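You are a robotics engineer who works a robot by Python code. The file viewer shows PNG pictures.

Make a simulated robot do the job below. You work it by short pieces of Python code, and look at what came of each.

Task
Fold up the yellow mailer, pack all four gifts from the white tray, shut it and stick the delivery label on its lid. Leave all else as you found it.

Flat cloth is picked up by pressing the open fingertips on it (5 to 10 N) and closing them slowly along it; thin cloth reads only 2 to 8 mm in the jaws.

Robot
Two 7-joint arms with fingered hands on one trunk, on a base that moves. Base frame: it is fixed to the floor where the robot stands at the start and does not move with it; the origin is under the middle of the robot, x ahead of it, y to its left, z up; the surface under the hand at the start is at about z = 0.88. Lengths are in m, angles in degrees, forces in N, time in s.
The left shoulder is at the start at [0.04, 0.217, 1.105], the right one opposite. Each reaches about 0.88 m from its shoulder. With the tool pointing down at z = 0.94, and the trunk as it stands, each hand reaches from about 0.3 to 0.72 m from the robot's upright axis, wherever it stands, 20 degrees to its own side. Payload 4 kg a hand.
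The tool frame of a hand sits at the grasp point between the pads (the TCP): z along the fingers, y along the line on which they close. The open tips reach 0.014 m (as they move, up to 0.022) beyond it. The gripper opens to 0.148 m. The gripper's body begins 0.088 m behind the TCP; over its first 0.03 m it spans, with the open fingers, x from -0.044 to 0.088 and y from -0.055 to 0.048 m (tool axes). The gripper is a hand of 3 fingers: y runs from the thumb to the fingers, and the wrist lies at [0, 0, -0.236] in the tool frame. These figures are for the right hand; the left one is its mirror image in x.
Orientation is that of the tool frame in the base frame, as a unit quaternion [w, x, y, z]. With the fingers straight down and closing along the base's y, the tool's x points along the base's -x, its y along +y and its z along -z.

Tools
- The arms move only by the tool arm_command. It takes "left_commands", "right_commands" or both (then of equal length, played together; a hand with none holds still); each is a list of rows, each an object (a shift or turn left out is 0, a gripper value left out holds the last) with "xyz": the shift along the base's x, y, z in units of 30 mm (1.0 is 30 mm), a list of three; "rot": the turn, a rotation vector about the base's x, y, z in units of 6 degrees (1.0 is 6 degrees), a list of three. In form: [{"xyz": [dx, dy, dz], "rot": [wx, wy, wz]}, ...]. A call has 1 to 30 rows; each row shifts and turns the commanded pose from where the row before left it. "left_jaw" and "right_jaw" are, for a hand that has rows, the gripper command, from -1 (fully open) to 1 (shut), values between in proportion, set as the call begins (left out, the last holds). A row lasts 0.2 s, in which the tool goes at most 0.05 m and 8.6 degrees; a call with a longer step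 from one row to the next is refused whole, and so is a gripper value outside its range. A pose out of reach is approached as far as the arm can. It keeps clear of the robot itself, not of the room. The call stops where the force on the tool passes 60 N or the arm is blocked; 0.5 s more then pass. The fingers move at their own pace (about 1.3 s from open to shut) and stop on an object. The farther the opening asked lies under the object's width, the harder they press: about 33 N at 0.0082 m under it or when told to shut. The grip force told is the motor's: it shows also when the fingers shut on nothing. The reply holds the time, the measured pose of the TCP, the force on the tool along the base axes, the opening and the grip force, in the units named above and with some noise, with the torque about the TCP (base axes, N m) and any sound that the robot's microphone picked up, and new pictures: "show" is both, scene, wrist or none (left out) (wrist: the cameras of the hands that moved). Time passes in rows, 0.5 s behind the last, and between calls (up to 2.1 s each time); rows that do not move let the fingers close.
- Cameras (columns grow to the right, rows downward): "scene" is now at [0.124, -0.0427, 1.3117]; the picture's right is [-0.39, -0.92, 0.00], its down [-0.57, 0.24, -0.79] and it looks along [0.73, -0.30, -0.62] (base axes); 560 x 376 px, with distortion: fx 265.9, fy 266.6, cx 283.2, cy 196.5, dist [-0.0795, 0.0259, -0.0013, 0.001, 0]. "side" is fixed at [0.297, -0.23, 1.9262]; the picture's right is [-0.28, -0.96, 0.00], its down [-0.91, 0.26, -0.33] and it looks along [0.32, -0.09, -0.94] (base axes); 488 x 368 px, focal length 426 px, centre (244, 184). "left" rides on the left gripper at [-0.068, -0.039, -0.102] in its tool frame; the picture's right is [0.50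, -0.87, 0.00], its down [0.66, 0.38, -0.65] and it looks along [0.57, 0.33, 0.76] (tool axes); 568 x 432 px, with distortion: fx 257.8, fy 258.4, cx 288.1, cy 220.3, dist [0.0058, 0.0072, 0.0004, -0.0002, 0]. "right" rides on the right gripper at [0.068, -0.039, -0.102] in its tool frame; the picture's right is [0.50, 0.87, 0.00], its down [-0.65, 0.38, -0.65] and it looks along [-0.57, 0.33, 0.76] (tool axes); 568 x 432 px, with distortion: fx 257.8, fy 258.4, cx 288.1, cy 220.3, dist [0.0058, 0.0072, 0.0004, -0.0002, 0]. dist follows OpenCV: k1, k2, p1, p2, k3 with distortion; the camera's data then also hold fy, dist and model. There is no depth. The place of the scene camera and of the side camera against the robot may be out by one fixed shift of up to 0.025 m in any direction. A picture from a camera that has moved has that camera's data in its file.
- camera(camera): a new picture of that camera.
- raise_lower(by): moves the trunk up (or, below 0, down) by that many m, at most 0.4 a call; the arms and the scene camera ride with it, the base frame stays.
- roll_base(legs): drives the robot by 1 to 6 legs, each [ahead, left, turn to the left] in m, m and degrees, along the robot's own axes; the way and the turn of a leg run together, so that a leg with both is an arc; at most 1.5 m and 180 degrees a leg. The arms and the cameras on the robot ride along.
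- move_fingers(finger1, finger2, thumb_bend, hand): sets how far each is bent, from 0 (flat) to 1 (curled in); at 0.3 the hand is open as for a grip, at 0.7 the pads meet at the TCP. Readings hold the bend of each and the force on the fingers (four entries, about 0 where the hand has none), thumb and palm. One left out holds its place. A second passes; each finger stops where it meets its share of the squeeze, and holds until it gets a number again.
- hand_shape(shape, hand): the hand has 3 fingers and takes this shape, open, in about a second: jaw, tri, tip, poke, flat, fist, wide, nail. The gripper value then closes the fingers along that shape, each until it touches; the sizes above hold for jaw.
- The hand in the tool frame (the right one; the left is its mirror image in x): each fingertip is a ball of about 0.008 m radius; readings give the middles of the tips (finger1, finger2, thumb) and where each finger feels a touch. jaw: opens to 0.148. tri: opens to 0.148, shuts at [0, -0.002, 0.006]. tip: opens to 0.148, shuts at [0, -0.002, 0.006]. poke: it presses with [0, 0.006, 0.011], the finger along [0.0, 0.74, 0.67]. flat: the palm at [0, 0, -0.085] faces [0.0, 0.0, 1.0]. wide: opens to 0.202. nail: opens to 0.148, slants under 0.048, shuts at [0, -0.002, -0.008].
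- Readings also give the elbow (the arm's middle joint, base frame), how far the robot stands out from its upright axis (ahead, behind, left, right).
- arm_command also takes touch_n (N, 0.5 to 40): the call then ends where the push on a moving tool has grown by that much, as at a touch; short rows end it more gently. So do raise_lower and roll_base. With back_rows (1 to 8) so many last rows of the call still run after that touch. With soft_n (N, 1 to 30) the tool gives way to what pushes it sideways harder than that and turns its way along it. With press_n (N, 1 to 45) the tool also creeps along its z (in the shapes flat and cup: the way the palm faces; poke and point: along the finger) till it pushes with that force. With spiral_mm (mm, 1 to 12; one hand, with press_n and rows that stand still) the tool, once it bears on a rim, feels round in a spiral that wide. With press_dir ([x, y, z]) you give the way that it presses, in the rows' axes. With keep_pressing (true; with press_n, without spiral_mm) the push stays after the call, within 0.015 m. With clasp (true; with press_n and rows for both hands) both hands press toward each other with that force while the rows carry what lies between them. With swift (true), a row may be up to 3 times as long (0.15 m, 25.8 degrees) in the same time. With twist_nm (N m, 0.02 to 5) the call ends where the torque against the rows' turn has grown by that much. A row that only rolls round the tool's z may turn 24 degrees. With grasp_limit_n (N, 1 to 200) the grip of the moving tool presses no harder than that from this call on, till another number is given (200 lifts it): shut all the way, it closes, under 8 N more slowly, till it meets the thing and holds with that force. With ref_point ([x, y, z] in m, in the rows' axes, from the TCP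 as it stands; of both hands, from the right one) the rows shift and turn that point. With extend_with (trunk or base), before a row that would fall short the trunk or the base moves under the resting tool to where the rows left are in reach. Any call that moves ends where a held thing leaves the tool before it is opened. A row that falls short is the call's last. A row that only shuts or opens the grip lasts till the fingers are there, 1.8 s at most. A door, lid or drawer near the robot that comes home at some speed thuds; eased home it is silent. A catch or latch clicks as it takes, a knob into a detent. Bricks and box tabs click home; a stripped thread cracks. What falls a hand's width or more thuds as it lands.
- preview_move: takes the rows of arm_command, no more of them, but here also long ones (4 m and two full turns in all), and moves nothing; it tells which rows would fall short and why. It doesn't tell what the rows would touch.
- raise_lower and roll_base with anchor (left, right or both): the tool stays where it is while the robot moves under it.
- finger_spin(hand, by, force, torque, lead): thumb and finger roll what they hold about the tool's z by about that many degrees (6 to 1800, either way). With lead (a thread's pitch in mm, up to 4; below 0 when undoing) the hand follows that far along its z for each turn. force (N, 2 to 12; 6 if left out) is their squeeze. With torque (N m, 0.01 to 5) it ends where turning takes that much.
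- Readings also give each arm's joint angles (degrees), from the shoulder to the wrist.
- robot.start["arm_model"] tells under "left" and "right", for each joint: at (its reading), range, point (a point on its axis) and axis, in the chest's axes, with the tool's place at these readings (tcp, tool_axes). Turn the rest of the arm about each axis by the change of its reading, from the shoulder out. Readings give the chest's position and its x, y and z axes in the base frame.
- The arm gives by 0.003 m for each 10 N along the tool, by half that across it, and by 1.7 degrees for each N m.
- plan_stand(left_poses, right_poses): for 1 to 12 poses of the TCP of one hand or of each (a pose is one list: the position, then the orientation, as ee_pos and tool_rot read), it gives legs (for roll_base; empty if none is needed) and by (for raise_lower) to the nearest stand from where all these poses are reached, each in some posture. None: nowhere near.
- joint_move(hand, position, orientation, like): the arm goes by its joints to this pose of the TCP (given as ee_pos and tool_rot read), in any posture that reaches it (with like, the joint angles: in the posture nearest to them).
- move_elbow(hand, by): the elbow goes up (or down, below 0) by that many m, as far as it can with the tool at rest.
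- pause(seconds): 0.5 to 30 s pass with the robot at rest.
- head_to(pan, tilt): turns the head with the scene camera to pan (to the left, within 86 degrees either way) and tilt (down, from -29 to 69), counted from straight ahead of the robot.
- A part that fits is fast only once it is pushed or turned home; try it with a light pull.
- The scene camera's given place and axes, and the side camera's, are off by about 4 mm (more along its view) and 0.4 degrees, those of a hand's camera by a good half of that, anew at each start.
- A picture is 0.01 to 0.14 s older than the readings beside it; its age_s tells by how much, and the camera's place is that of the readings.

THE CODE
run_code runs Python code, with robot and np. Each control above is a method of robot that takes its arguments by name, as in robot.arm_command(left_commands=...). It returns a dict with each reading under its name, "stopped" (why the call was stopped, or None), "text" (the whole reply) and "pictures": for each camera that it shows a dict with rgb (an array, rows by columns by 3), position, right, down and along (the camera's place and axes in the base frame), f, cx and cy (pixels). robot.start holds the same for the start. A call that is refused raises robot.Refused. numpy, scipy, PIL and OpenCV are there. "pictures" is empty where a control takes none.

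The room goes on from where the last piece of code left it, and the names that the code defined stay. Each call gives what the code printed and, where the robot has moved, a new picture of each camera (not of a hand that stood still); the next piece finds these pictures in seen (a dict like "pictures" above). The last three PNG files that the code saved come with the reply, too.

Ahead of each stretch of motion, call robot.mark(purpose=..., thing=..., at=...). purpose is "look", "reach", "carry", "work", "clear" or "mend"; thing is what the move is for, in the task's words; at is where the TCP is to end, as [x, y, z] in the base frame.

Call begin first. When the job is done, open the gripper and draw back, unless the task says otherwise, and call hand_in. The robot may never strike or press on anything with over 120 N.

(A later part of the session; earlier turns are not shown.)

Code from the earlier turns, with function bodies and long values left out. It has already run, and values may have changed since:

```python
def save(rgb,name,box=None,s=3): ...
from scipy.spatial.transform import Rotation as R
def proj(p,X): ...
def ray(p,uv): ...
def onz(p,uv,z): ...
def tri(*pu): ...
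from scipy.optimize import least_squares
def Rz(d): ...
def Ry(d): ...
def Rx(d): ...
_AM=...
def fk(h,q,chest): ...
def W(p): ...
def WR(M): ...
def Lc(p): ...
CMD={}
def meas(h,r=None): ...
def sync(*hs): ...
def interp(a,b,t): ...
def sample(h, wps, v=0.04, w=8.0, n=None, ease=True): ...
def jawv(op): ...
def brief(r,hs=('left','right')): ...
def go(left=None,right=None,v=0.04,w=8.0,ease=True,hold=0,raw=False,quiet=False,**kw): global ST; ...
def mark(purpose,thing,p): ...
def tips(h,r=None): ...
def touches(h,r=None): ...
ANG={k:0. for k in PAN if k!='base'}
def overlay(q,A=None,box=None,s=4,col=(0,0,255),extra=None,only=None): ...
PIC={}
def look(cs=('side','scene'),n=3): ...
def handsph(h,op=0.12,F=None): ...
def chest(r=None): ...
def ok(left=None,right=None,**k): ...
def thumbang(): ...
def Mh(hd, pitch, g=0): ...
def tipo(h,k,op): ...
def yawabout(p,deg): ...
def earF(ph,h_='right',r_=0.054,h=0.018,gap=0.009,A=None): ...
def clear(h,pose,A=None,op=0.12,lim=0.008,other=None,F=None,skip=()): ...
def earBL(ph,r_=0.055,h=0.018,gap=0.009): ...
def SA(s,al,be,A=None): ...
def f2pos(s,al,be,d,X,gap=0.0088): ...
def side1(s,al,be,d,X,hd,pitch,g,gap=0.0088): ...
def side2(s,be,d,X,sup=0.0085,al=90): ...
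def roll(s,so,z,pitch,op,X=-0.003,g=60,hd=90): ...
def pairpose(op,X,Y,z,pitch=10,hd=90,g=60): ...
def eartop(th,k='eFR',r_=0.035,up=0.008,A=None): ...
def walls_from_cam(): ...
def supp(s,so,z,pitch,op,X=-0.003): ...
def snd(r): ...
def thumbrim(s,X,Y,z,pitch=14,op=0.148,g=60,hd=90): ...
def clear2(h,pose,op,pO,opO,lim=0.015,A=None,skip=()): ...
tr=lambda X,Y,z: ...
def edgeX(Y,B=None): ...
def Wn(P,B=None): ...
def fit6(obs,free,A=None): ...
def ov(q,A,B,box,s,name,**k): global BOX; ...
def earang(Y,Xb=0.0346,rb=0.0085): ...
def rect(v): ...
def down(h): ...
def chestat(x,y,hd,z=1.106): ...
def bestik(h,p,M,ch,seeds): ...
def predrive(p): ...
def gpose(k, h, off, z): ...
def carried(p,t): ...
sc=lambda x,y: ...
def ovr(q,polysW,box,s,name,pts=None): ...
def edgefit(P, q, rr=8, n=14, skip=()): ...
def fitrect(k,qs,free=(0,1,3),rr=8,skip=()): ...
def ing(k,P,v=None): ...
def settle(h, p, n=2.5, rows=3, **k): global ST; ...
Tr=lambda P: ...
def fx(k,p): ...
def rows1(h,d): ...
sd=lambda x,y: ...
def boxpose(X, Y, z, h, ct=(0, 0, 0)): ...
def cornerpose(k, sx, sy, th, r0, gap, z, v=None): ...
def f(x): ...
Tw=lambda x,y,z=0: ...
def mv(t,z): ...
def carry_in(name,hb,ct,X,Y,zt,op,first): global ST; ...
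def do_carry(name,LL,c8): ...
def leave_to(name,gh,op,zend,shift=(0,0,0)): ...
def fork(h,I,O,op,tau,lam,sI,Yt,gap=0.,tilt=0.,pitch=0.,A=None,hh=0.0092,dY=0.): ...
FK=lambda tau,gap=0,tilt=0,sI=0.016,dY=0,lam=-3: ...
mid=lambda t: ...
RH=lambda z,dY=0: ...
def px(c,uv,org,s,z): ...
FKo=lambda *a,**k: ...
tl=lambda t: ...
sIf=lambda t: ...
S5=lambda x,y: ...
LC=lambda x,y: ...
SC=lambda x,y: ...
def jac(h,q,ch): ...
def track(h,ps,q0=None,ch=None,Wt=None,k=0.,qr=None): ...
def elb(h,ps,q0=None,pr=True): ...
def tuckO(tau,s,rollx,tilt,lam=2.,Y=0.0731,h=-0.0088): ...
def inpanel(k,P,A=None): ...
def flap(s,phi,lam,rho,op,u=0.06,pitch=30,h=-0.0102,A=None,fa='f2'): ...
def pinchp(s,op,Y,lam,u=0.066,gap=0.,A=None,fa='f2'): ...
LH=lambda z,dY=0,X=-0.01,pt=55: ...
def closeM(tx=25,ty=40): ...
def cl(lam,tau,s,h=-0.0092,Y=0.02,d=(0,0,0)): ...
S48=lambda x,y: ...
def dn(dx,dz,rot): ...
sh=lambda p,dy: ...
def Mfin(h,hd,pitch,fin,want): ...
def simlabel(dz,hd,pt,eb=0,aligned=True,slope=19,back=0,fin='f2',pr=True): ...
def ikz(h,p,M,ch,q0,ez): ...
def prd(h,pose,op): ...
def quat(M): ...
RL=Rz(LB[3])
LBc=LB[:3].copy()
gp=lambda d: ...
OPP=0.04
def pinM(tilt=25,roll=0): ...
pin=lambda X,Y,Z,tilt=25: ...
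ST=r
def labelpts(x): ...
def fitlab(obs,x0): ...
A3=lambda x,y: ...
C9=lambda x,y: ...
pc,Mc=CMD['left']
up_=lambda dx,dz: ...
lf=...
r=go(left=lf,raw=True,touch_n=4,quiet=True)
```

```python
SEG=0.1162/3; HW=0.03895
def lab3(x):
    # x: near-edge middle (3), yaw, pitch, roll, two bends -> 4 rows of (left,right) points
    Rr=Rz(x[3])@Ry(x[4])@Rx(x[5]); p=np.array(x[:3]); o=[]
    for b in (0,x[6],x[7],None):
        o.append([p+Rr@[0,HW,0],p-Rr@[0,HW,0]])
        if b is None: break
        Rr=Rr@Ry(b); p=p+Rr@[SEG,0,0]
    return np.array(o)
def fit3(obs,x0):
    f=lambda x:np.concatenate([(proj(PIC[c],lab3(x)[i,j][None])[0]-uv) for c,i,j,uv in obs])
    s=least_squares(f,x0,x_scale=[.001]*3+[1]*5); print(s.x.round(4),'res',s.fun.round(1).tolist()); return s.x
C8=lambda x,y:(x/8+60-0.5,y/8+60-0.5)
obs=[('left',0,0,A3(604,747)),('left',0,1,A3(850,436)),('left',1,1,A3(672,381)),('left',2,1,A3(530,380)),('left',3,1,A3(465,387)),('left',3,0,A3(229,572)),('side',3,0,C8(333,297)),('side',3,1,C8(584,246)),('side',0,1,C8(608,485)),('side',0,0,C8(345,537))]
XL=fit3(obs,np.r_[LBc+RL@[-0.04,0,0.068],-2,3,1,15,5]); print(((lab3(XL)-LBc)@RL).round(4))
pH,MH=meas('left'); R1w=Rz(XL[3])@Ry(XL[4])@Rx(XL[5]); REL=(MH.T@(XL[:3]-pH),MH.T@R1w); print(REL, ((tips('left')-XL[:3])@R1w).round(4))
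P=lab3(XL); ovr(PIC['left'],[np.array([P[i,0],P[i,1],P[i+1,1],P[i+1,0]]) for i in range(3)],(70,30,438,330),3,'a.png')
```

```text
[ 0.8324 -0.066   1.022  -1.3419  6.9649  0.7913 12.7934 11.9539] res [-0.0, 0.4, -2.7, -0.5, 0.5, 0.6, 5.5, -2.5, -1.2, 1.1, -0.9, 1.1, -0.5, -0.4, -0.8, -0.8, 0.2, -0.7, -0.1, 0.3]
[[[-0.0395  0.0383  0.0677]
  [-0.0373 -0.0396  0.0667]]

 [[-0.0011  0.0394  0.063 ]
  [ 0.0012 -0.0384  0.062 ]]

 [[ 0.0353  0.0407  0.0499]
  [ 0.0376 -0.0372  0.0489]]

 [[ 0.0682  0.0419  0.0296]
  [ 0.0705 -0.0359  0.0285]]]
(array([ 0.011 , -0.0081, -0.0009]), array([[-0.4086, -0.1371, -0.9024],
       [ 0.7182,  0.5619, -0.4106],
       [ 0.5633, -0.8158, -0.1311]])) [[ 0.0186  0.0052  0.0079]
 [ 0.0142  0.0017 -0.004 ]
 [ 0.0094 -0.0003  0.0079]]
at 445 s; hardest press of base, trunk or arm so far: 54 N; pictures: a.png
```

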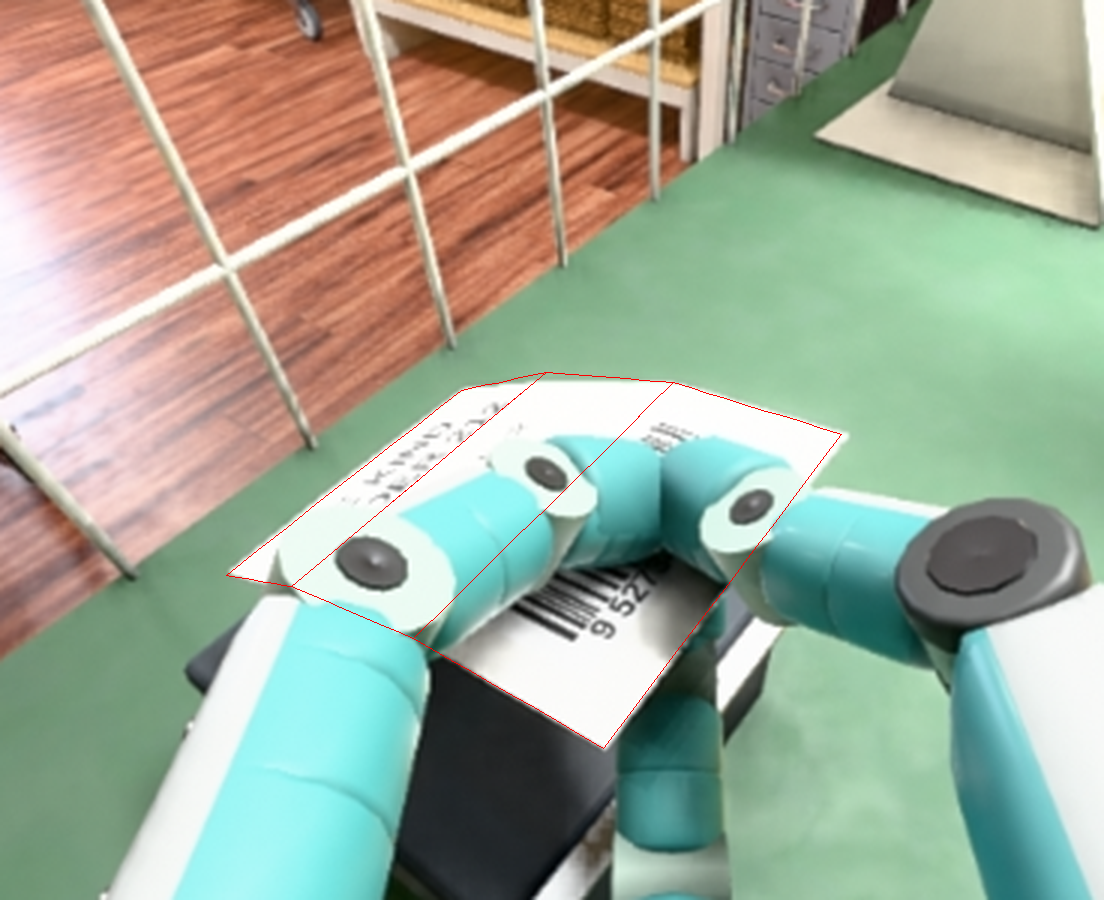

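```python
obs=[o for o in obs if o[1]!=2]; XL=fit3(obs,XL); R1w=Rz(XL[3])@Ry(XL[4])@Rx(XL[5]); REL=(MH.T@(XL[:3]-pH),MH.T@R1w)
look(['side','scene','right'],4)
overlay(PIC['side'],ANG,(180,180,330,290),7,only=['front','rimR','rimL','lid']).save('a.png')
overlay(PIC['right'],ANG,(160,20,420,330),3.2,only=['front','rimR','rimL','lid']).save('b.png')
def place(X,Y,h,s1=19):
    # pinch point (14 mm in from the near edge) at box X,Y, h above the lid; first third pitched s1
    Rw=WR(Ry(s1)); M=Rw@REL[1].T; pn=W((X,Y,0.0705+h))-Rw@[0.014,0,0]; return (pn-M@REL[0],M)
YL=-0.012
for s1 in (15,19,24):
    pl=place(-0.027,YL,0.036,s1); print(s1,Lc(pl[0]).round(3),'pitch %.0f'%np.degrees(np.arcsin(-pl[1][2,2])),clear('left',pl,ANG,0.02,0.012),clear2('left',pl,0.02,pin(0.045,YL,0.08,30),OPP,lim=-1))
hov=place(-0.024,YL,0.068); m_=lambda t:interp(CMD['left'],hov,t)[1]
for wp in ([(np.array([0.78,-0.09,1.035]),m_(0.2)),(W((0.08,0.04,0.16)),m_(0.8)),hov],):
    S=sample('left',wp,v=0.04); Q,E=elb('left',S+[place(-0.027,YL,0.036)]); print(Q.round().astype(int))
    print(min(v for p_ in S for k,v in clear2('left',p_,0.0,meas('right'),OPP,lim=-1).items() if 'other' in k))
```

```text
[ 0.8318 -0.0658  1.0226 -1.769   6.4219  0.953   8.1544 22.3479] res [0.1, 0.3, -1.4, -0.4, 1.6, -0.1, 0.5, 0.3, -0.2, 0.0, -0.4, -0.4, -0.6, -0.6, 0.2, -0.4, -0.2, 0.3]
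15 [-0.028 -0.007  0.113] pitch 16 {'f2p-front': 10, 'f2m-front': 9, 'f2p-lid': 7, 'f2m-lid': 3, 'f2d-lid': 10, 'f2p-tuck': 8, 'f2m-tuck': 6} {'f1T-other f1d': 6}
19 [-0.028 -0.007  0.113] pitch 18 {'f2p-front': 11, 'f2m-front': 10, 'f2p-lid': 10, 'f2m-lid': 5, 'f2d-lid': 11, 'f2p-tuck': 10, 'f2m-tuck': 7} {'f1T-other f1d': 5}
24 [-0.027 -0.007  0.113] pitch 21 {'f2m-front': 11, 'f2m-lid': 8, 'f2m-tuck': 9} {'f1T-other f1d': 4}
left elbow min z 1.005 end [0.452 0.189 1.005] wrist min z 1.066 q end [61, 26, -82, 137, -182, 63, -11] limit margin -18 j 5 min|q6| 6
[[  99   32 -129   67 -125  -35    7]
 [ 101   35 -127   79 -124  -27   -1]
 [ 100   38 -122   88 -122  -17  -10]
 [  96   40 -113   96 -121   -6  -19]
 [  87   41  -98  103 -126    8  -26]
 [  80   40  -88  109 -136   19  -24]
 [  76   38  -83  114 -145   28  -21]
 [  73   35  -80  119 -153   37  -18]
 [  71   32  -79  124 -160   45  -15]
 [  69   30  -78  130 -167   53  -13]
 [  67   27  -79  135 -174   62  -11]
 [  66   25  -80  138 -178   66  -11]
 [  61   26  -82  137 -182   63  -11]]
63
at 445 s; hardest press of base, trunk or arm so far: 54 N; pictures: a.png, b.png
```

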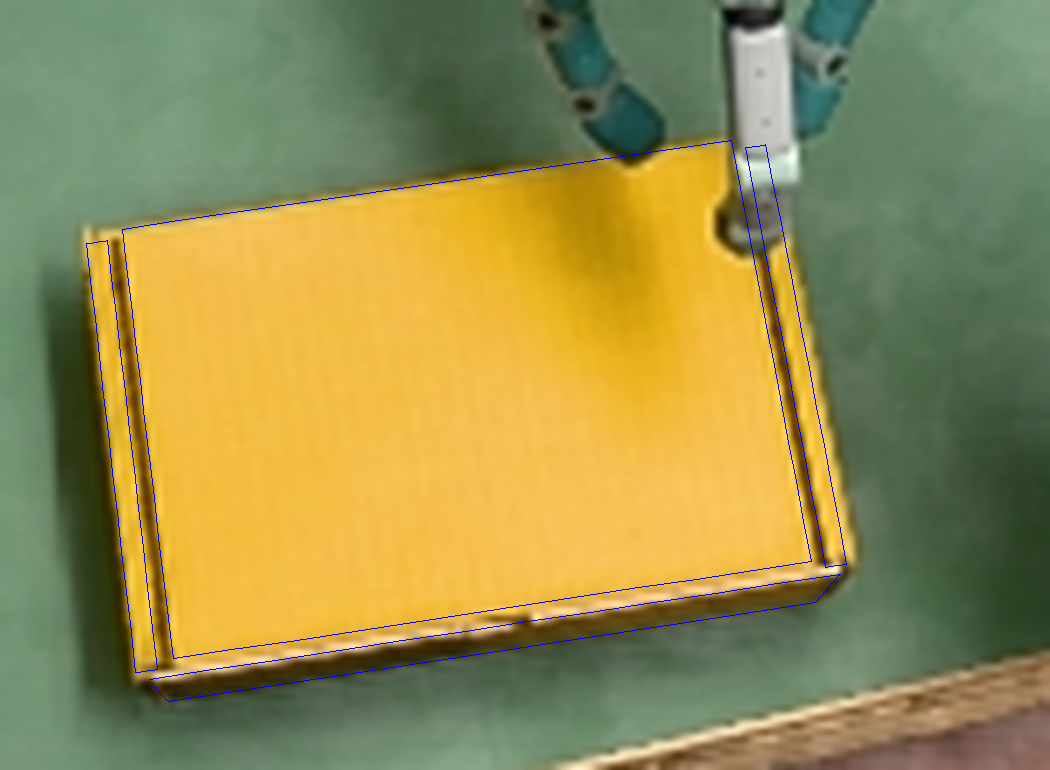

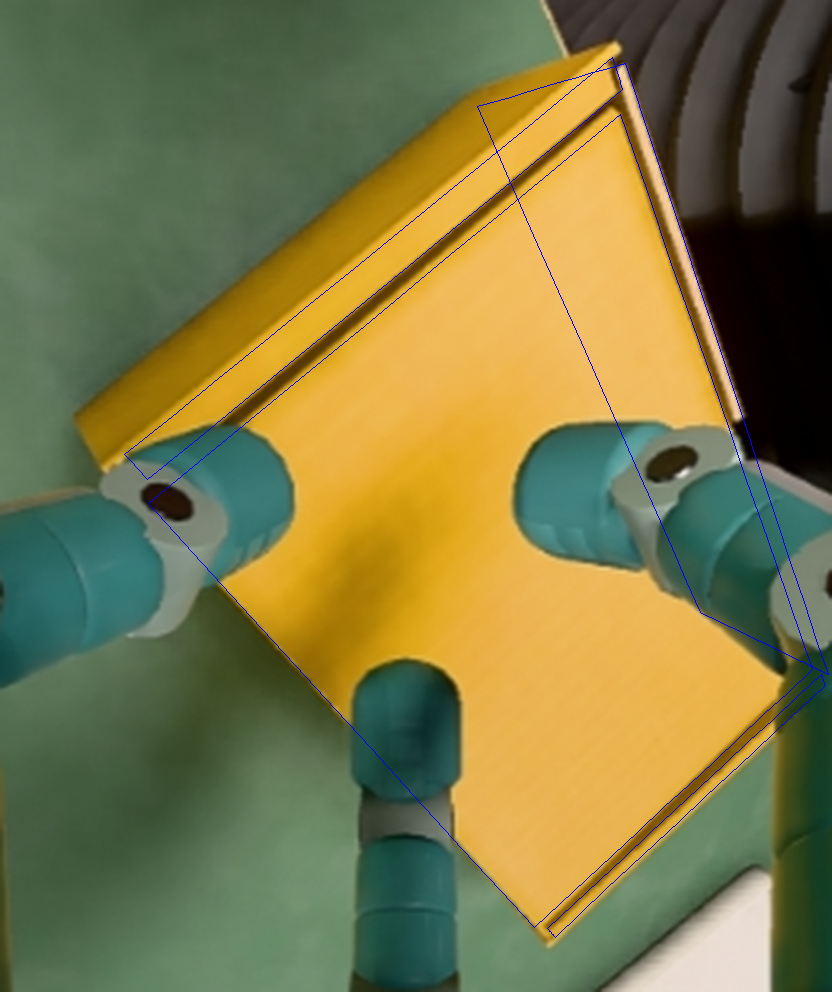

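```python
ch1=chest(); q0=np.array(ST['left_joint angles']); hov=place(-0.022,YL,0.075,21); pl=place(-0.027,YL,0.036,21)
def labw(pose,b=(13,12)):
    Rr=pose[1]@REL[1]; p=pose[0]+pose[1]@REL[0]; e=R.from_matrix(Rr).as_euler('ZYX',degrees=True); return lab3(np.r_[p,e,b])
for ez in (1.17,1.2,1.23):
    qh,e=ikz('left',*hov,ch1,[92,14,-128,138,-5,-78,-89],ez); rows_=[]
    for t in np.linspace(0,1,11):
        p,M,P=fk('left',q0+t*(qh-q0),ch1); L=labw((p,M)); oc=[v for k,v in clear2('left',(p,M),0.0,meas('right'),OPP,lim=-1).items() if 'other' in k][0]
        rows_.append((p.round(2).tolist(),int(np.degrees(np.arcsin(-M[2,2]))),round(L[...,2].min(),3),oc))
    Q,E=track('left',[interp(hov,pl,t) for t in (0.5,1)],qh,ch1); print(ez,qh.round().tolist(),'%.2f'%e,'->',Q[-1].round().tolist()); print(rows_)
for op,ti,X in ((0.03,30,0.048),(0.03,35,0.048),(0.025,35,0.048)):
    OPP=op; pairo=(tipo('right','f2',OPP)+tipo('right','th',OPP))/2; pp=pin(X,YL,0.08,ti); print(op,ti,clear2('left',pl,0.02,pp,OPP,lim=-1),Lc(pp[0]+pp[1]@tipo('right','f1',op)).round(3),track('right',[interp(CMD['right'],pp,t) for t in (0.5,1)])[0][-1].round())
```

```text
1.17 [92.0, 24.0, -106.0, 137.0, 21.0, -58.0, -123.0] 0.00 -> [86.0, 24.0, -108.0, 136.0, 15.0, -58.0, -124.0]
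[([0.84, -0.06, 1.03], 11, np.float64(0.988), 333), ([0.81, -0.11, 1.05], 3, np.float64(1.011), 277), ([0.78, -0.15, 1.07], -3, np.float64(1.034), 228), ([0.75, -0.18, 1.09], -8, np.float64(1.052), 188), ([0.73, -0.21, 1.11], -11, np.float64(1.062), 154), ([0.7, -0.23, 1.11], -12, np.float64(1.062), 125), ([0.68, -0.25, 1.11], -9, np.float64(1.052), 95), ([0.64, -0.26, 1.09], -4, np.float64(1.035), 67), ([0.6, -0.28, 1.08], 2, np.float64(1.013), 45), ([0.55, -0.28, 1.05], 10, np.float64(0.99), 48), ([0.48, -0.28, 1.03], 19, np.float64(0.967), 73)]
1.2 [98.0, 22.0, -112.0, 137.0, 16.0, -57.0, -114.0] 0.00 -> [91.0, 22.0, -114.0, 136.0, 10.0, -59.0, -115.0]
[([0.84, -0.06, 1.03], 11, np.float64(0.988), 333), ([0.81, -0.11, 1.05], 4, np.float64(1.011), 276), ([0.78, -0.15, 1.08], -2, np.float64(1.034), 226), ([0.75, -0.19, 1.09], -7, np.float64(1.052), 184), ([0.72, -0.21, 1.11], -10, np.float64(1.062), 148), ([0.7, -0.24, 1.11], -10, np.float64(1.064), 116), ([0.67, -0.25, 1.11], -8, np.float64(1.055), 86), ([0.63, -0.27, 1.1], -4, np.float64(1.039), 59), ([0.59, -0.28, 1.08], 2, np.float64(1.017), 41), ([0.54, -0.29, 1.06], 10, np.float64(0.992), 48), ([0.48, -0.28, 1.03], 19, np.float64(0.967), 73)]
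1.23 [103.0, 20.0, -118.0, 137.0, 10.0, -58.0, -105.0] 0.00 -> [96.0, 19.0, -120.0, 136.0, 6.0, -60.0, -106.0]
[([0.84, -0.06, 1.03], 11, np.float64(0.988), 333), ([0.81, -0.11, 1.05], 5, np.float64(1.011), 275), ([0.78, -0.16, 1.08], -1, np.float64(1.034), 223), ([0.75, -0.19, 1.09], -5, np.float64(1.052), 178), ([0.72, -0.22, 1.11], -8, np.float64(1.063), 140), ([0.69, -0.24, 1.11], -9, np.float64(1.065), 106), ([0.66, -0.26, 1.11], -7, np.float64(1.058), 75), ([0.62, -0.28, 1.1], -3, np.float64(1.042), 50), ([0.58, -0.28, 1.08], 2, np.float64(1.02), 37), ([0.54, -0.29, 1.06], 10, np.float64(0.994), 49), ([0.48, -0.28, 1.03], 19, np.float64(0.967), 73)]
0.03 30 {'f1T-other f1d': 13} [ 0.018 -0.012  0.097] [  92.   24.  -91.   76. -112.  134.   70.]
0.03 35 {'f1T-other f1d': 16} [ 0.02  -0.012  0.1  ] [  92.   22.  -95.   70. -111.  138.   63.]
0.025 35 {'f1T-other f1d': 18} [ 0.023 -0.012  0.098] [  92.   22.  -95.   70. -111.  138.   63.]
at 445 s; hardest press of base, trunk or arm so far: 54 N; pictures: none, as the robot has not moved
```

```python
pS,MS=CMD['left']; hov=place(-0.022,YL,0.075,21)
def trial(y1,p1,y2,p2,pr=False):
    o=lambda y,p:Rz(y)@R.from_rotvec(np.cross([0,0,1.],MS[:,2])/np.linalg.norm(MS[:2,2])*np.radians(p)).as_matrix()@MS
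    wp=[(np.array([0.76,-0.115,1.018]),o(y1,p1)),(np.array([0.60,-0.22,1.02]),o(y2,p2)),hov]
    S=sample('left',wp,v=0.04); Q,E=track('left',S+[pl]); m=_AM['left']['rng']; mg=np.minimum(Q-m[:,0],m[:,1]-Q).min(0)
    print((y1,p1,y2,p2),len(S),'end',Q[-1].round().astype(int).tolist(),'min|q6|',int(abs(Q[:,5]).min()),'margins',mg.round().astype(int).tolist(),'elb %.2f'%E[:,2].min(),'label z %.3f'%min(labw(p_)[...,2].min() for p_ in S)); return S,Q
for a in ((0,0,0,0),(0,-5,0,-3),(0,-9,0,-6),(8,-5,5,0),(12,-5,8,0),(8,-9,5,-4)): trial(*a)
```

```text
(0, 0, 0, 0) 12 end [54, 24, -72, 136, -176, 67, -22] min|q6| 3 margins [72, 46, 19, 7, -12, 93, 135] elb 0.97 label z 0.967
(0, -5, 0, -3) 12 end [47, 22, -65, 136, -174, 71, -32] min|q6| 0 margins [72, 43, 20, 7, -10, 88, 124] elb 0.94 label z 0.967
(0, -9, 0, -6) 12 end [42, 19, -59, 136, -173, 75, -40] min|q6| 5 margins [73, 41, 20, 7, -9, 84, 113] elb 0.92 label z 0.967
(8, -5, 5, 0) 12 end [47, 21, -64, 136, -174, 71, -33] min|q6| 13 margins [73, 43, 21, 7, -10, 87, 123] elb 0.94 label z 0.967
(12, -5, 8, 0) 12 end [46, 21, -63, 136, -173, 72, -35] min|q6| 6 margins [73, 42, 22, 7, -15, 87, 128] elb 0.93 label z 0.967
(8, -9, 5, -4) 12 end [41, 18, -58, 136, -173, 76, -42] min|q6| 11 margins [73, 40, 22, 7, -9, 83, 113] elb 0.91 label z 0.967
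at 445 s; hardest press of base, trunk or arm so far: 54 N; pictures: none, as the robot has not moved
```

```python
nmR,CR,radR=handsph('right',0.04); pR,MR=meas('right'); XR=CR@MR.T+pR
PR=fk('right',np.array(ST['right_joint angles']),ch1)[2]; XR=np.r_[XR,np.linspace(PR[3],PR[5],6)]; radR=np.r_[radR,[0.06]*6]
def labpts(pose):
    L=labw(pose); return np.concatenate([np.linspace(a,b,5) for a,b in L])
def jm(target,ez):
    qh,e=ikz('left',*target,ch1,[92,24,-110,120,0,-50,-100],ez); dl=[]; zl=[]; dh=[]; yw=[]
    for t in np.linspace(0,1,21):
        p,M,P=fk('left',q0+t*(qh-q0),ch1); X=labpts((p,M)); dl.append((np.linalg.norm(X[:,None]-XR[None],axis=2)-radR).min()); zl.append(X[:,2].min()); yw.append(R.from_matrix(M@REL[1]).as_euler('ZYX',degrees=True))
        dh.append([v for k,v in clear2('left',(p,M),0.0,(pR,MR),0.04,lim=-1).items() if 'other' in k][0])
    c2=CMD['left']; CMD['left']=target; S=sample('left',[hov,pl],v=0.03); CMD['left']=c2; Q,E=track('left',S,qh,ch1)
    print(qh.round().astype(int).tolist(),'%.2f'%e,'label-hand %.3f hand-hand %d label z %.3f'%(min(dl),min(dh),min(zl)),'ypr range',np.min(yw,0).round(),np.max(yw,0).round(),'then',Q[-1].round().astype(int).tolist(),'elb %.2f'%E[:,2].min()); return qh
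for ez in (1.17,1.22):
    jm(hov,ez); jm(place(0.0,0.03,0.085,19),ez); jm(place(0.02,0.06,0.09,17),ez)
```

```text
[92, 24, -106, 137, 21, -58, -123] 0.00 label-hand 0.009 hand-hand 40 label z 0.967 ypr range [ -8.   1. -27.] [-2. 21.  1.] then [86, 24, -108, 136, 15, -58, -124] elb 1.13
[92, 33, -105, 137, 19, -47, -131] 0.00 label-hand 0.045 hand-hand 77 label z 0.980 ypr range [ -8.   1. -23.] [ 1. 19.  1.] then [83, 24, -105, 136, 17, -58, -127] elb 1.12
[92, 39, -104, 135, 18, -39, -138] 0.00 label-hand 0.072 hand-hand 104 label z 0.988 ypr range [ -8.   1. -19.] [ 3. 17.  1.] then [82, 25, -104, 136, 18, -59, -129] elb 1.11
[101, 21, -116, 137, 12, -57, -108] 0.00 label-hand 0.004 hand-hand 38 label z 0.967 ypr range [-10.   2. -25.] [-2. 21.  1.] then [94, 20, -118, 136, 7, -60, -109] elb 1.18
[102, 30, -116, 137, 8, -47, -115] 0.00 label-hand 0.040 hand-hand 75 label z 0.980 ypr range [ -8.   2. -20.] [-2. 19.  1.] then [93, 21, -116, 136, 8, -59, -111] elb 1.17
[103, 35, -117, 135, 2, -39, -118] 0.00 label-hand 0.070 hand-hand 102 label z 0.988 ypr range [ -8.   2. -17.] [-2. 17.  1.] then [93, 21, -116, 136, 8, -59, -112] elb 1.17
at 445 s; hardest press of base, trunk or arm so far: 54 N; pictures: none, as the robot has not moved
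```

```python
tg=place(0.0,0.03,0.085,19); qh=jm(tg,1.2)
mark('carry','delivery label',pl[0])
r=robot.joint_move(hand='left',position=[float(x) for x in tg[0]],orientation=quat(tg[1]),like=[float(x) for x in qh]); ST=r; CMD['left']=tg; brief(r); print(r['left_elbow'])
if r['stopped']: sync('left')
look(['side','scene','left','right'],3)
P=labw(meas('left')); PP=[np.array([P[i,0],P[i,1],P[i+1,1],P[i+1,0]]) for i in range(3)]
ovr(PIC['left'],PP,(70,30,438,330),3,'a.png'); ovr(PIC['side'],PP,(160,170,320,290),6.5,'b.png'); ovr(PIC['right'],PP,(100,100,468,380),3,'c.png')
```

```text
[98, 31, -112, 137, 12, -47, -121] 0.00 label-hand 0.042 hand-hand 76 label z 0.980 ypr range [ -8.   1. -21.] [-2. 19.  1.] then [89, 23, -112, 136, 12, -59, -118] elb 1.15
t 450.2 stopped: None
  left L [-0.0006  0.0336  0.1621] err [-0.3 -1.6  0.2] 0.3deg F [0.5, 0.5, -0.8] ff [0.0, 12.0, 0.1, 0.0, 0.0, 0.1] op 0.0 q [98, 31, -112, 138, 12, -48, -120]
  right L [ 0.0504 -0.0915  0.149 ] err [-0.7 -1.4  1.8] 0.7deg F [-0.3, -0.4, 0.4] ff [0.0, 0.0, 0.1, 0.0, 0.1, 0.0] op 0.0399 q [101, 33, -98, 77, -112, 141, 58]
  > left_touch: [-, [0.0026, 0.0017, 0.0055], -]
  > hardest press of base, trunk or arm so far: 54 N
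  > stops so far: 1
[0.4783, 0.2195, 1.2052]
at 450 s; hardest press of base, trunk or arm so far: 54 N; pictures: scene, left, side, a.png, b.png, c.png
```

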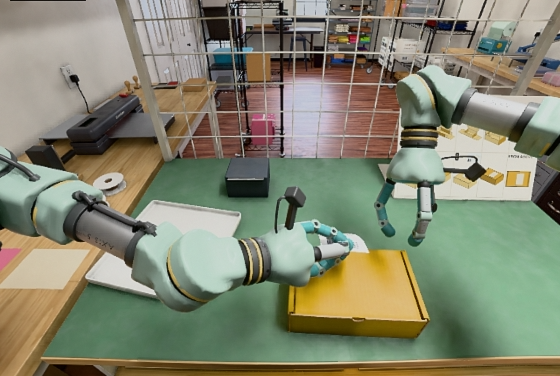

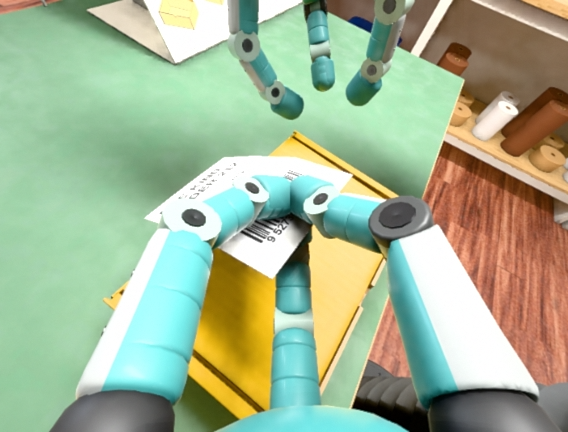

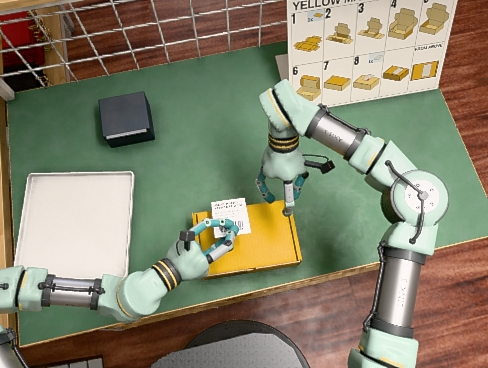

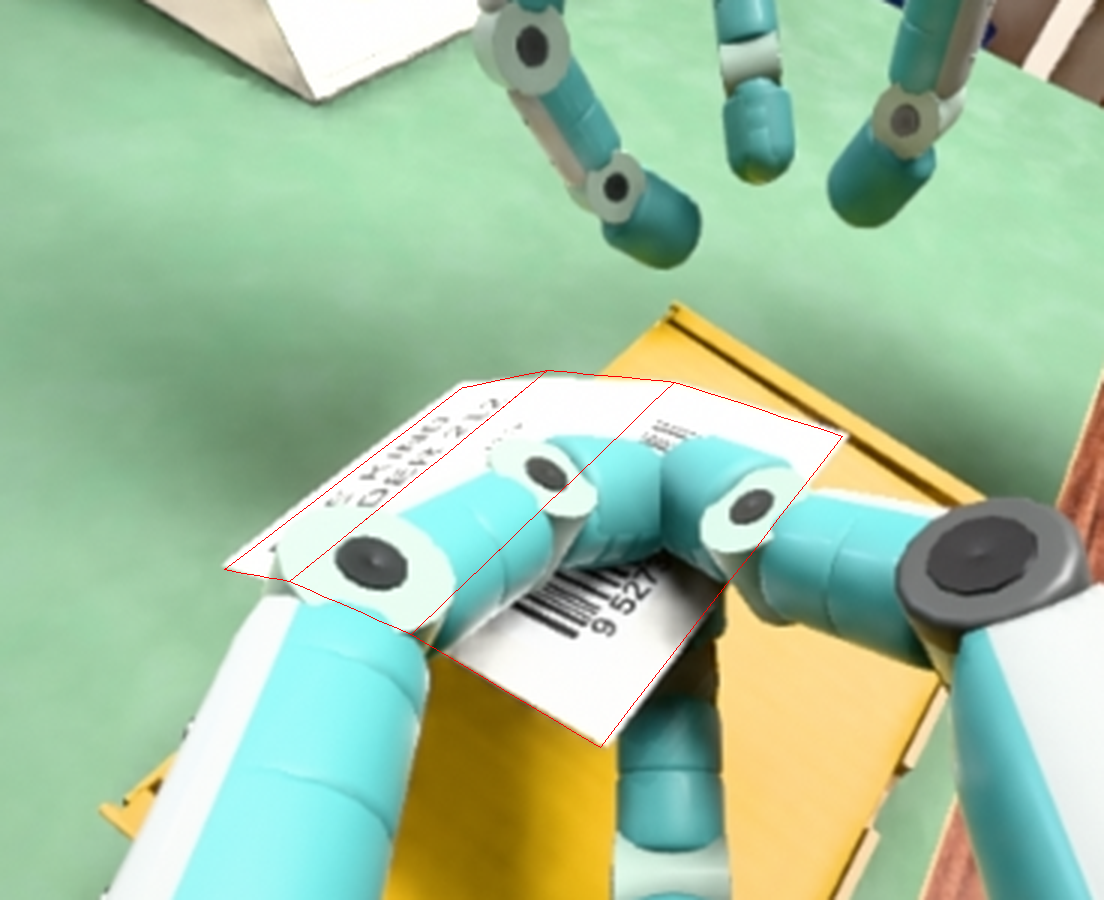

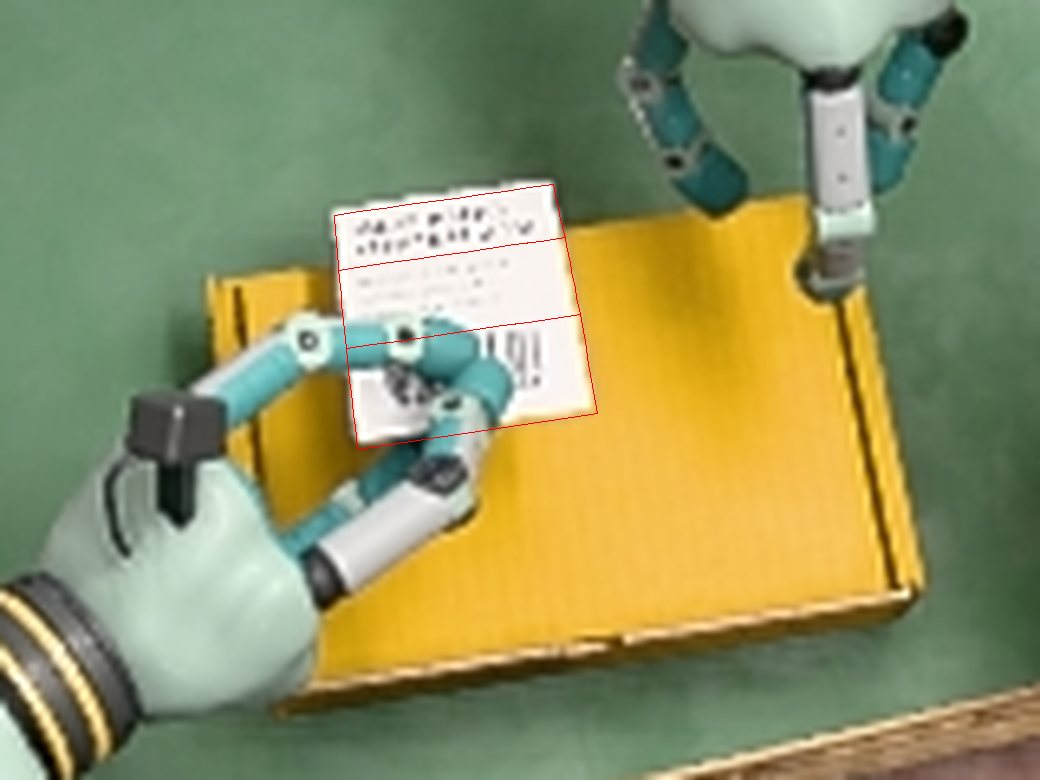

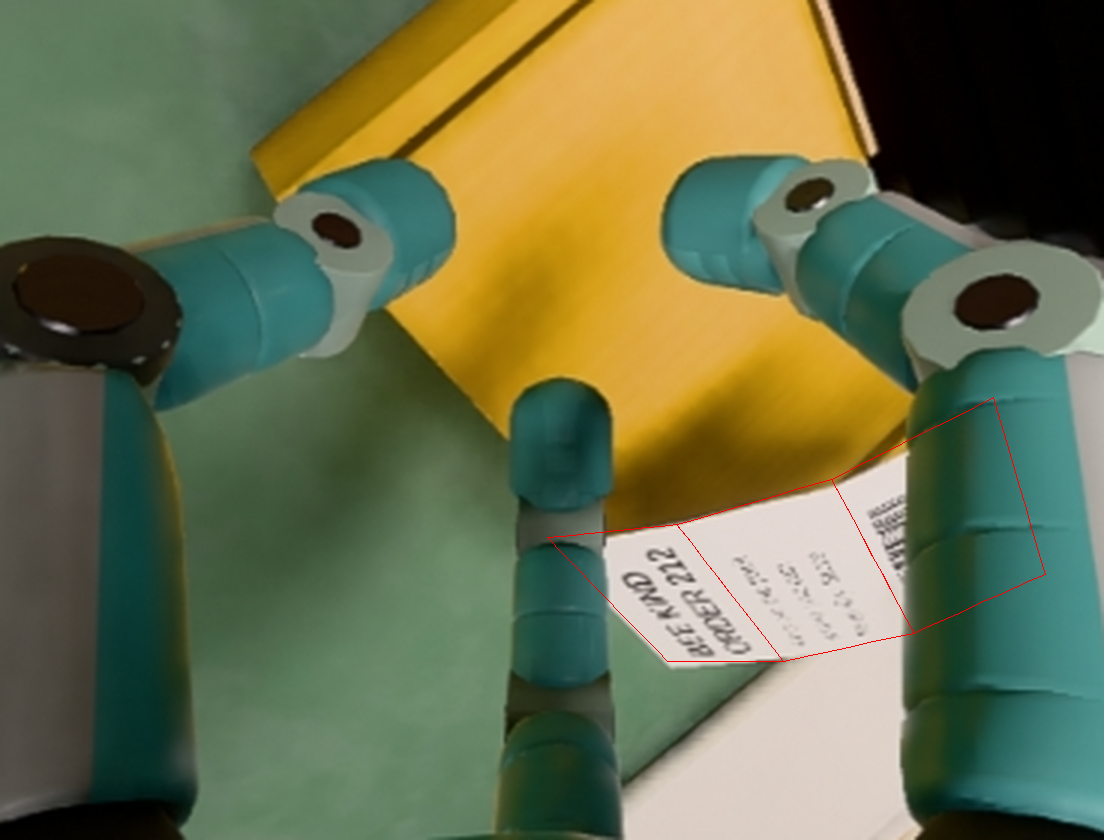

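```python
OPP=0.03; pairo=(tipo('right','f2',OPP)+tipo('right','th',OPP))/2
lw=[place(-0.019,YL+0.004,0.07,21),place(-0.022,YL,0.058,21)]; Ls=sample('left',lw,v=0.02)+[place(-0.026,YL,0.049,21),place(-0.028,YL,0.041,21),place(-0.028,YL,0.036,21)]
n=len(Ls); rw=[pin(0.055,-0.055,0.112,33),pin(0.05,YL-0.003,0.101,35),pin(0.048,YL,0.094,35)]
Rs=[CMD['right']]*(n-3)+sample('right',rw,n=6); Ls+=[Ls[-1]]*(len(Rs)-n)
for a_,b_ in zip(Ls,Rs): print({k:v for k,v in clear2('left',a_,0.0,b_,0.035,lim=0.01,A=ANG).items()},Lc(labw(a_)[3].mean(0)).round(3))
elb('left',Ls); elb('right',Rs); ok(left=Ls,right=Rs,raw=True)
mark('carry','delivery label',Ls[-1][0])
r=go(left=Ls,right=Rs,raw=True,right_jaw=jawv(OPP)); print(r['left_elbow'],Lc(tips('right')).round(4),Lc(tips('left')).round(4))
look(['side','scene','left','right'],3)
tgt=Wn(np.array([[0.0606,YL+HW,0.0705],[0.0606,YL-HW,0.0705],[-0.0556,YL-HW,0.0705],[-0.0556,YL+HW,0.0705]]))
ovr(PIC['left'],[tgt],(70,30,438,330),3,'a.png'); ovr(PIC['side'],[tgt],(160,170,320,290),6.5,'b.png'); ovr(PIC['right'],[tgt],(100,60,468,340),3,'c.png')
```

```text
{'f1T-other f2m': 93} [0.08  0.022 0.096]
{'thT-other f1d': 84} [0.071 0.006 0.088]
{'thT-other f1T': 75} [ 0.062 -0.009  0.079]
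{'thT-other f1T': 75} [ 0.06  -0.012  0.07 ]
{'thT-other f1T': 72} [ 0.056 -0.012  0.061]
{'f1T-other f1T': 61} [ 0.054 -0.012  0.053]
{'f2m-lid': 9, 'f1T-other f1T': 48} [ 0.054 -0.012  0.048]
{'f2m-lid': 9, 'f1T-other f1T': 35} [ 0.054 -0.012  0.048]
{'f2m-lid': 9, 'f1d-other f1T': 25} [ 0.054 -0.012  0.048]
{'f2m-lid': 9, 'f1d-other f1T': 21} [ 0.054 -0.012  0.048]
left elbow min z 1.150 end [0.496 0.17  1.15 ] wrist min z 1.070 q end [89, 22, -112, 136, 11, -59, -117] limit margin 7 j 4 min|q6| 48
right elbow min z 1.189 end [ 0.46  -0.485  1.189] wrist min z 1.179 q end [94, 22, -95, 70, -110, 139, 62] limit margin 22 j 6 min|q6| 139
preview 10 rows: every row is in reach
left fingertips at the last pose, as now bent (base frame): [[0.485, -0.282, 0.992], [0.476, -0.285, 0.983], [0.476, -0.287, 0.995]]
right fingertips at the last pose, as now bent (base frame): [[0.52, -0.293, 0.998], [0.557, -0.274, 0.974], [0.55, -0.321, 0.974]]
t 452.7 stopped: None
  left L [-0.0279 -0.0063  0.1136] err [0.4 0.4 0.7] 0.1deg F [-0.2, -0.2, -0.4] ff [0.0, 12.0, 0.1, 0.0, 0.1, 0.0] op 0.0 q [89, 22, -112, 137, 11, -60, -117]
  right L [ 0.0414 -0.0129  0.1063] err [-0.8 -0.8  0.8] 0.5deg F [0.7, 0.5, -0.6] ff [0.0, 0.0, 0.1, 0.0, 0.0, 0.0] op 0.03 q [94, 23, -94, 72, -110, 138, 65]
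  > left_touch: [-, [0.0037, 0.0022, 0.0062], -]
  > left joints allow a turn about the tool's z of: [110.0, -290.0]
  > right joints allow a turn about the tool's z of: [120.0, -230.0]
  > hardest press of base, trunk or arm so far: 54 N
  > stops so far: 1
[0.4953, 0.1719, 1.1518] [[ 0.0195 -0.0133  0.1144]
 [ 0.0472  0.008   0.0951]
 [ 0.0475 -0.0331  0.0953]] [[-0.0202 -0.0063  0.1121]
 [-0.0279 -0.0111  0.103 ]
 [-0.0287 -0.0119  0.1155]]
at 453 s; hardest press of base, trunk or arm so far: 54 N; pictures: scene, right, left, side, a.png, b.png, c.png
```

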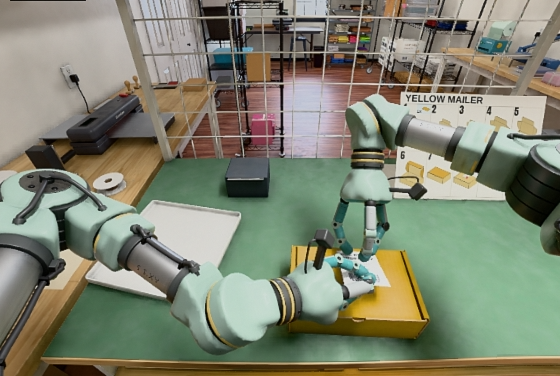

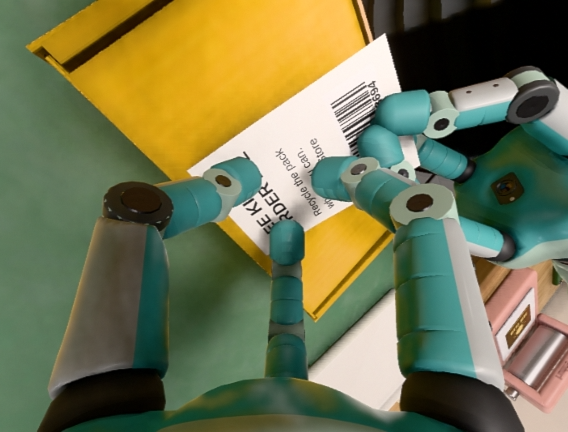

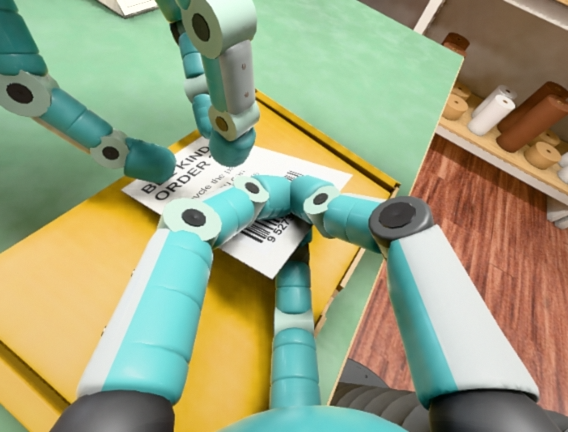

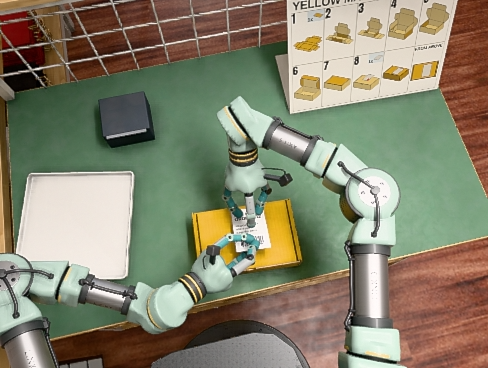

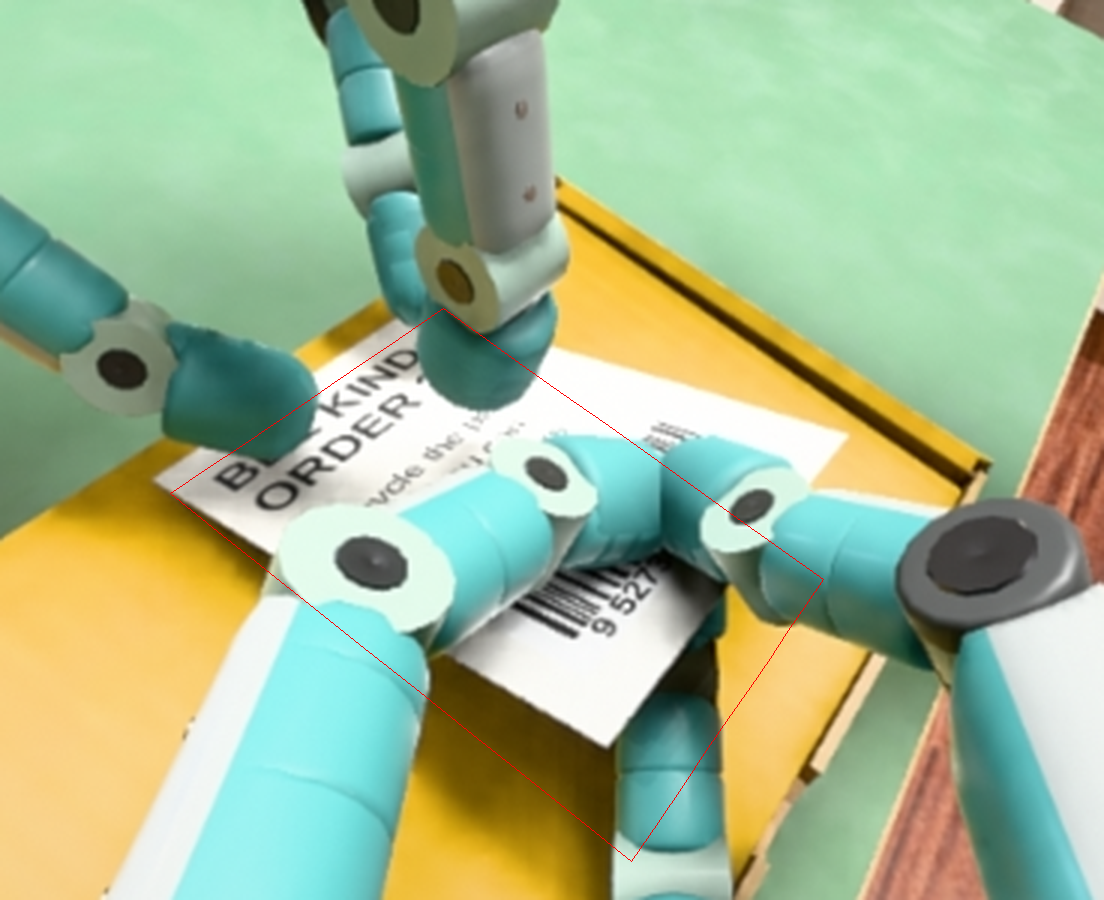

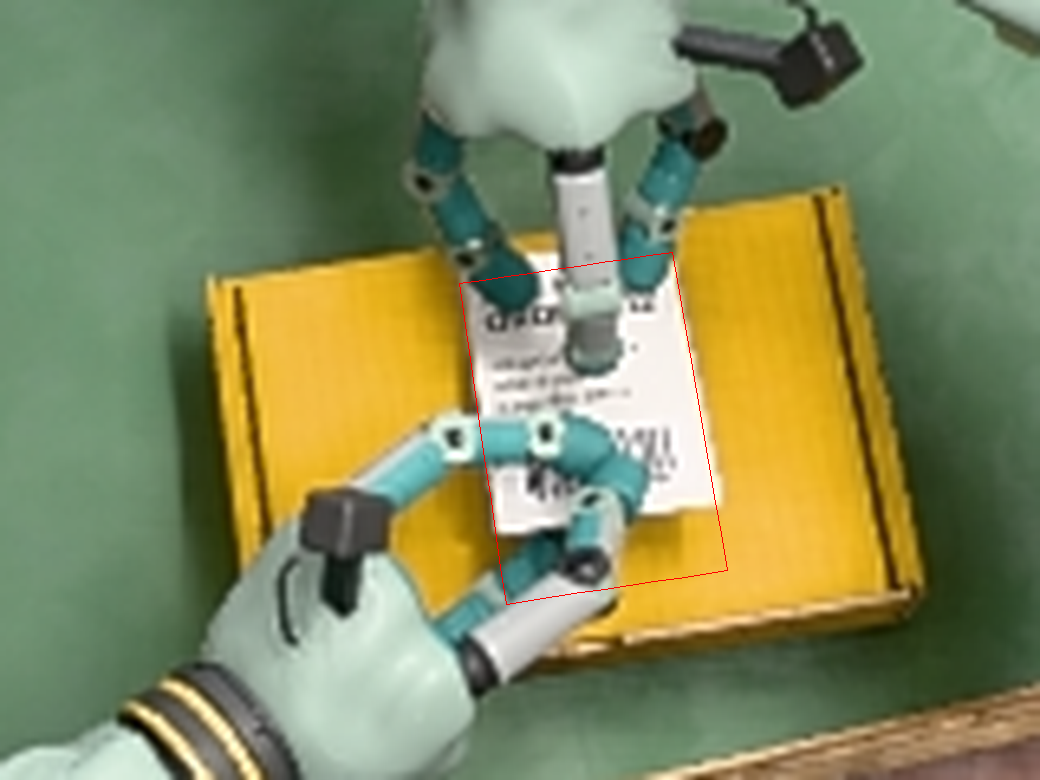

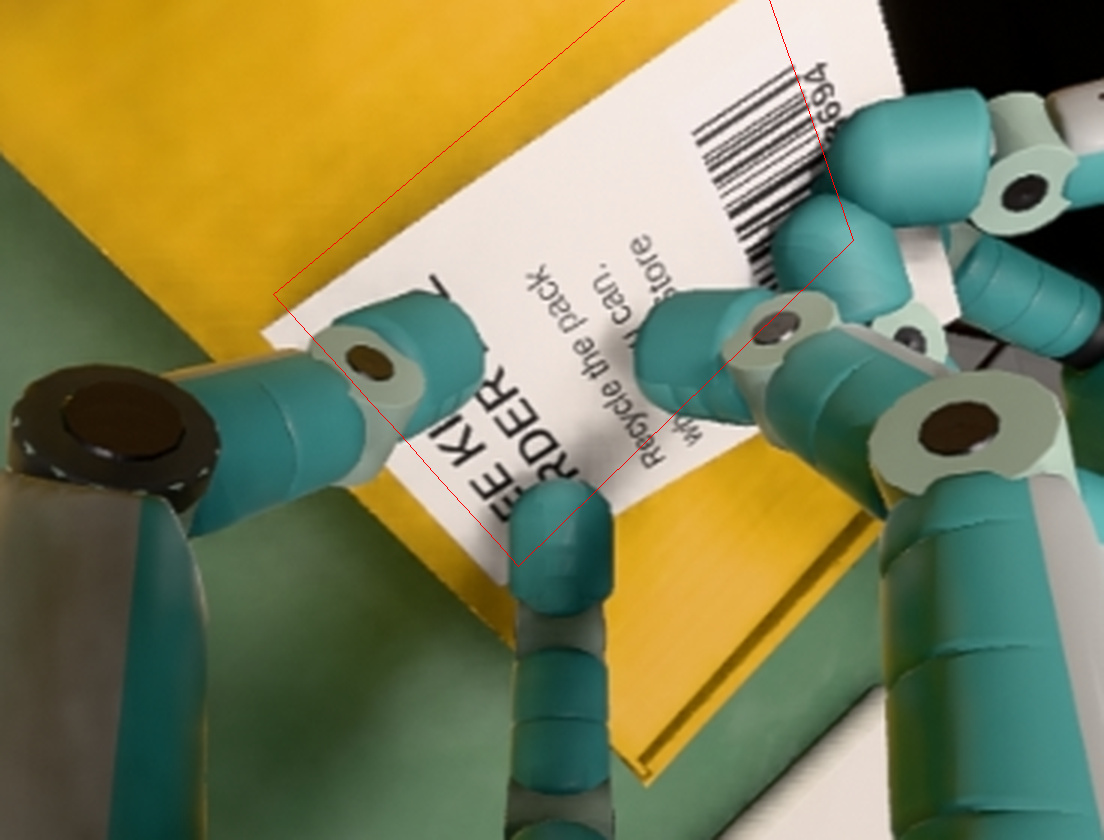

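```python
Rs=[pin(0.047,YL,0.087,35),pin(0.045,YL,0.081,35),pin(0.044,YL,0.075,35)]
Ls=[place(-0.029,YL,0.034,22),place(-0.029,YL,0.032,23),place(-0.029,YL,0.032,23)]
print(clear2('left',Ls[-1],0.02,Rs[-1],OPP,lim=0.01,A=ANG)); ok(left=Ls,right=Rs,raw=True)
mark('work','delivery label',Rs[-1][0])
r=go(left=Ls,right=Rs,raw=True,touch_n=4); print(Lc(tips('right')).round(4),touches('right'))
look(['side','scene','left','right'],3)
ovr(PIC['left'],[tgt],(70,30,438,330),3,'a.png'); ovr(PIC['right'],[tgt],(100,60,468,340),3,'c.png')
```

```text
{'f2p-front': 9, 'f2m-front': 6, 'f2p-lid': 9, 'f2m-lid': 4, 'f2d-lid': 9, 'f2p-tuck': 9, 'f2m-tuck': 4, 'f1T-other f1d': 13}
preview 3 rows: every row is in reach
left fingertips at the last pose, as now bent (base frame): [[0.484, -0.282, 0.988], [0.475, -0.285, 0.979], [0.475, -0.287, 0.991]]
right fingertips at the last pose, as now bent (base frame): [[0.52, -0.293, 0.976], [0.55, -0.276, 0.957], [0.545, -0.316, 0.956]]
t 454.2 stopped: stopped in row 3 (right hand): the force on the tool changed by as much as was asked; the commanded pose now lies on the row's line, as far along as the tool got
  left L [-0.029  -0.0061  0.1081] err [ 0.2  0.6 -0.8] 0.2deg F [0.1, 0.4, 0.1] ff [0.1, 12.1, 0.0, 0.0, 0.1, 0.0] op 0.0 q [89, 23, -112, 137, 12, -59, -117]
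  right L [ 0.0379 -0.0127  0.091 ] err [-0.2 -0.7  4.5] 0.6deg F [-0.1, 0.3, -0.6] ff [0.0, 0.0, 0.0, 0.0, 0.0, 0.0] op 0.0299 q [92, 24, -94, 74, -110, 136, 67]
  > left_touch: [-, [0.0041, 0.0023, 0.0058], -]
  > left joints allow a turn about the tool's z of: [110.0, -290.0]
  > right joints allow a turn about the tool's z of: [120.0, -240.0]
  > hardest press of base, trunk or arm so far: 54 N
  > stops so far: 1
  > stopped in row 3 (right hand): the force on the tool changed by as much as was asked; the commanded pose now lies on the row's line, as far along as the tool got
[[ 0.0161 -0.0132  0.0991]
 [ 0.0435  0.0075  0.0795]
 [ 0.0441 -0.0329  0.08  ]] []
at 454 s; hardest press of base, trunk or arm so far: 54 N; pictures: scene, right, left, side, a.png, c.png
```

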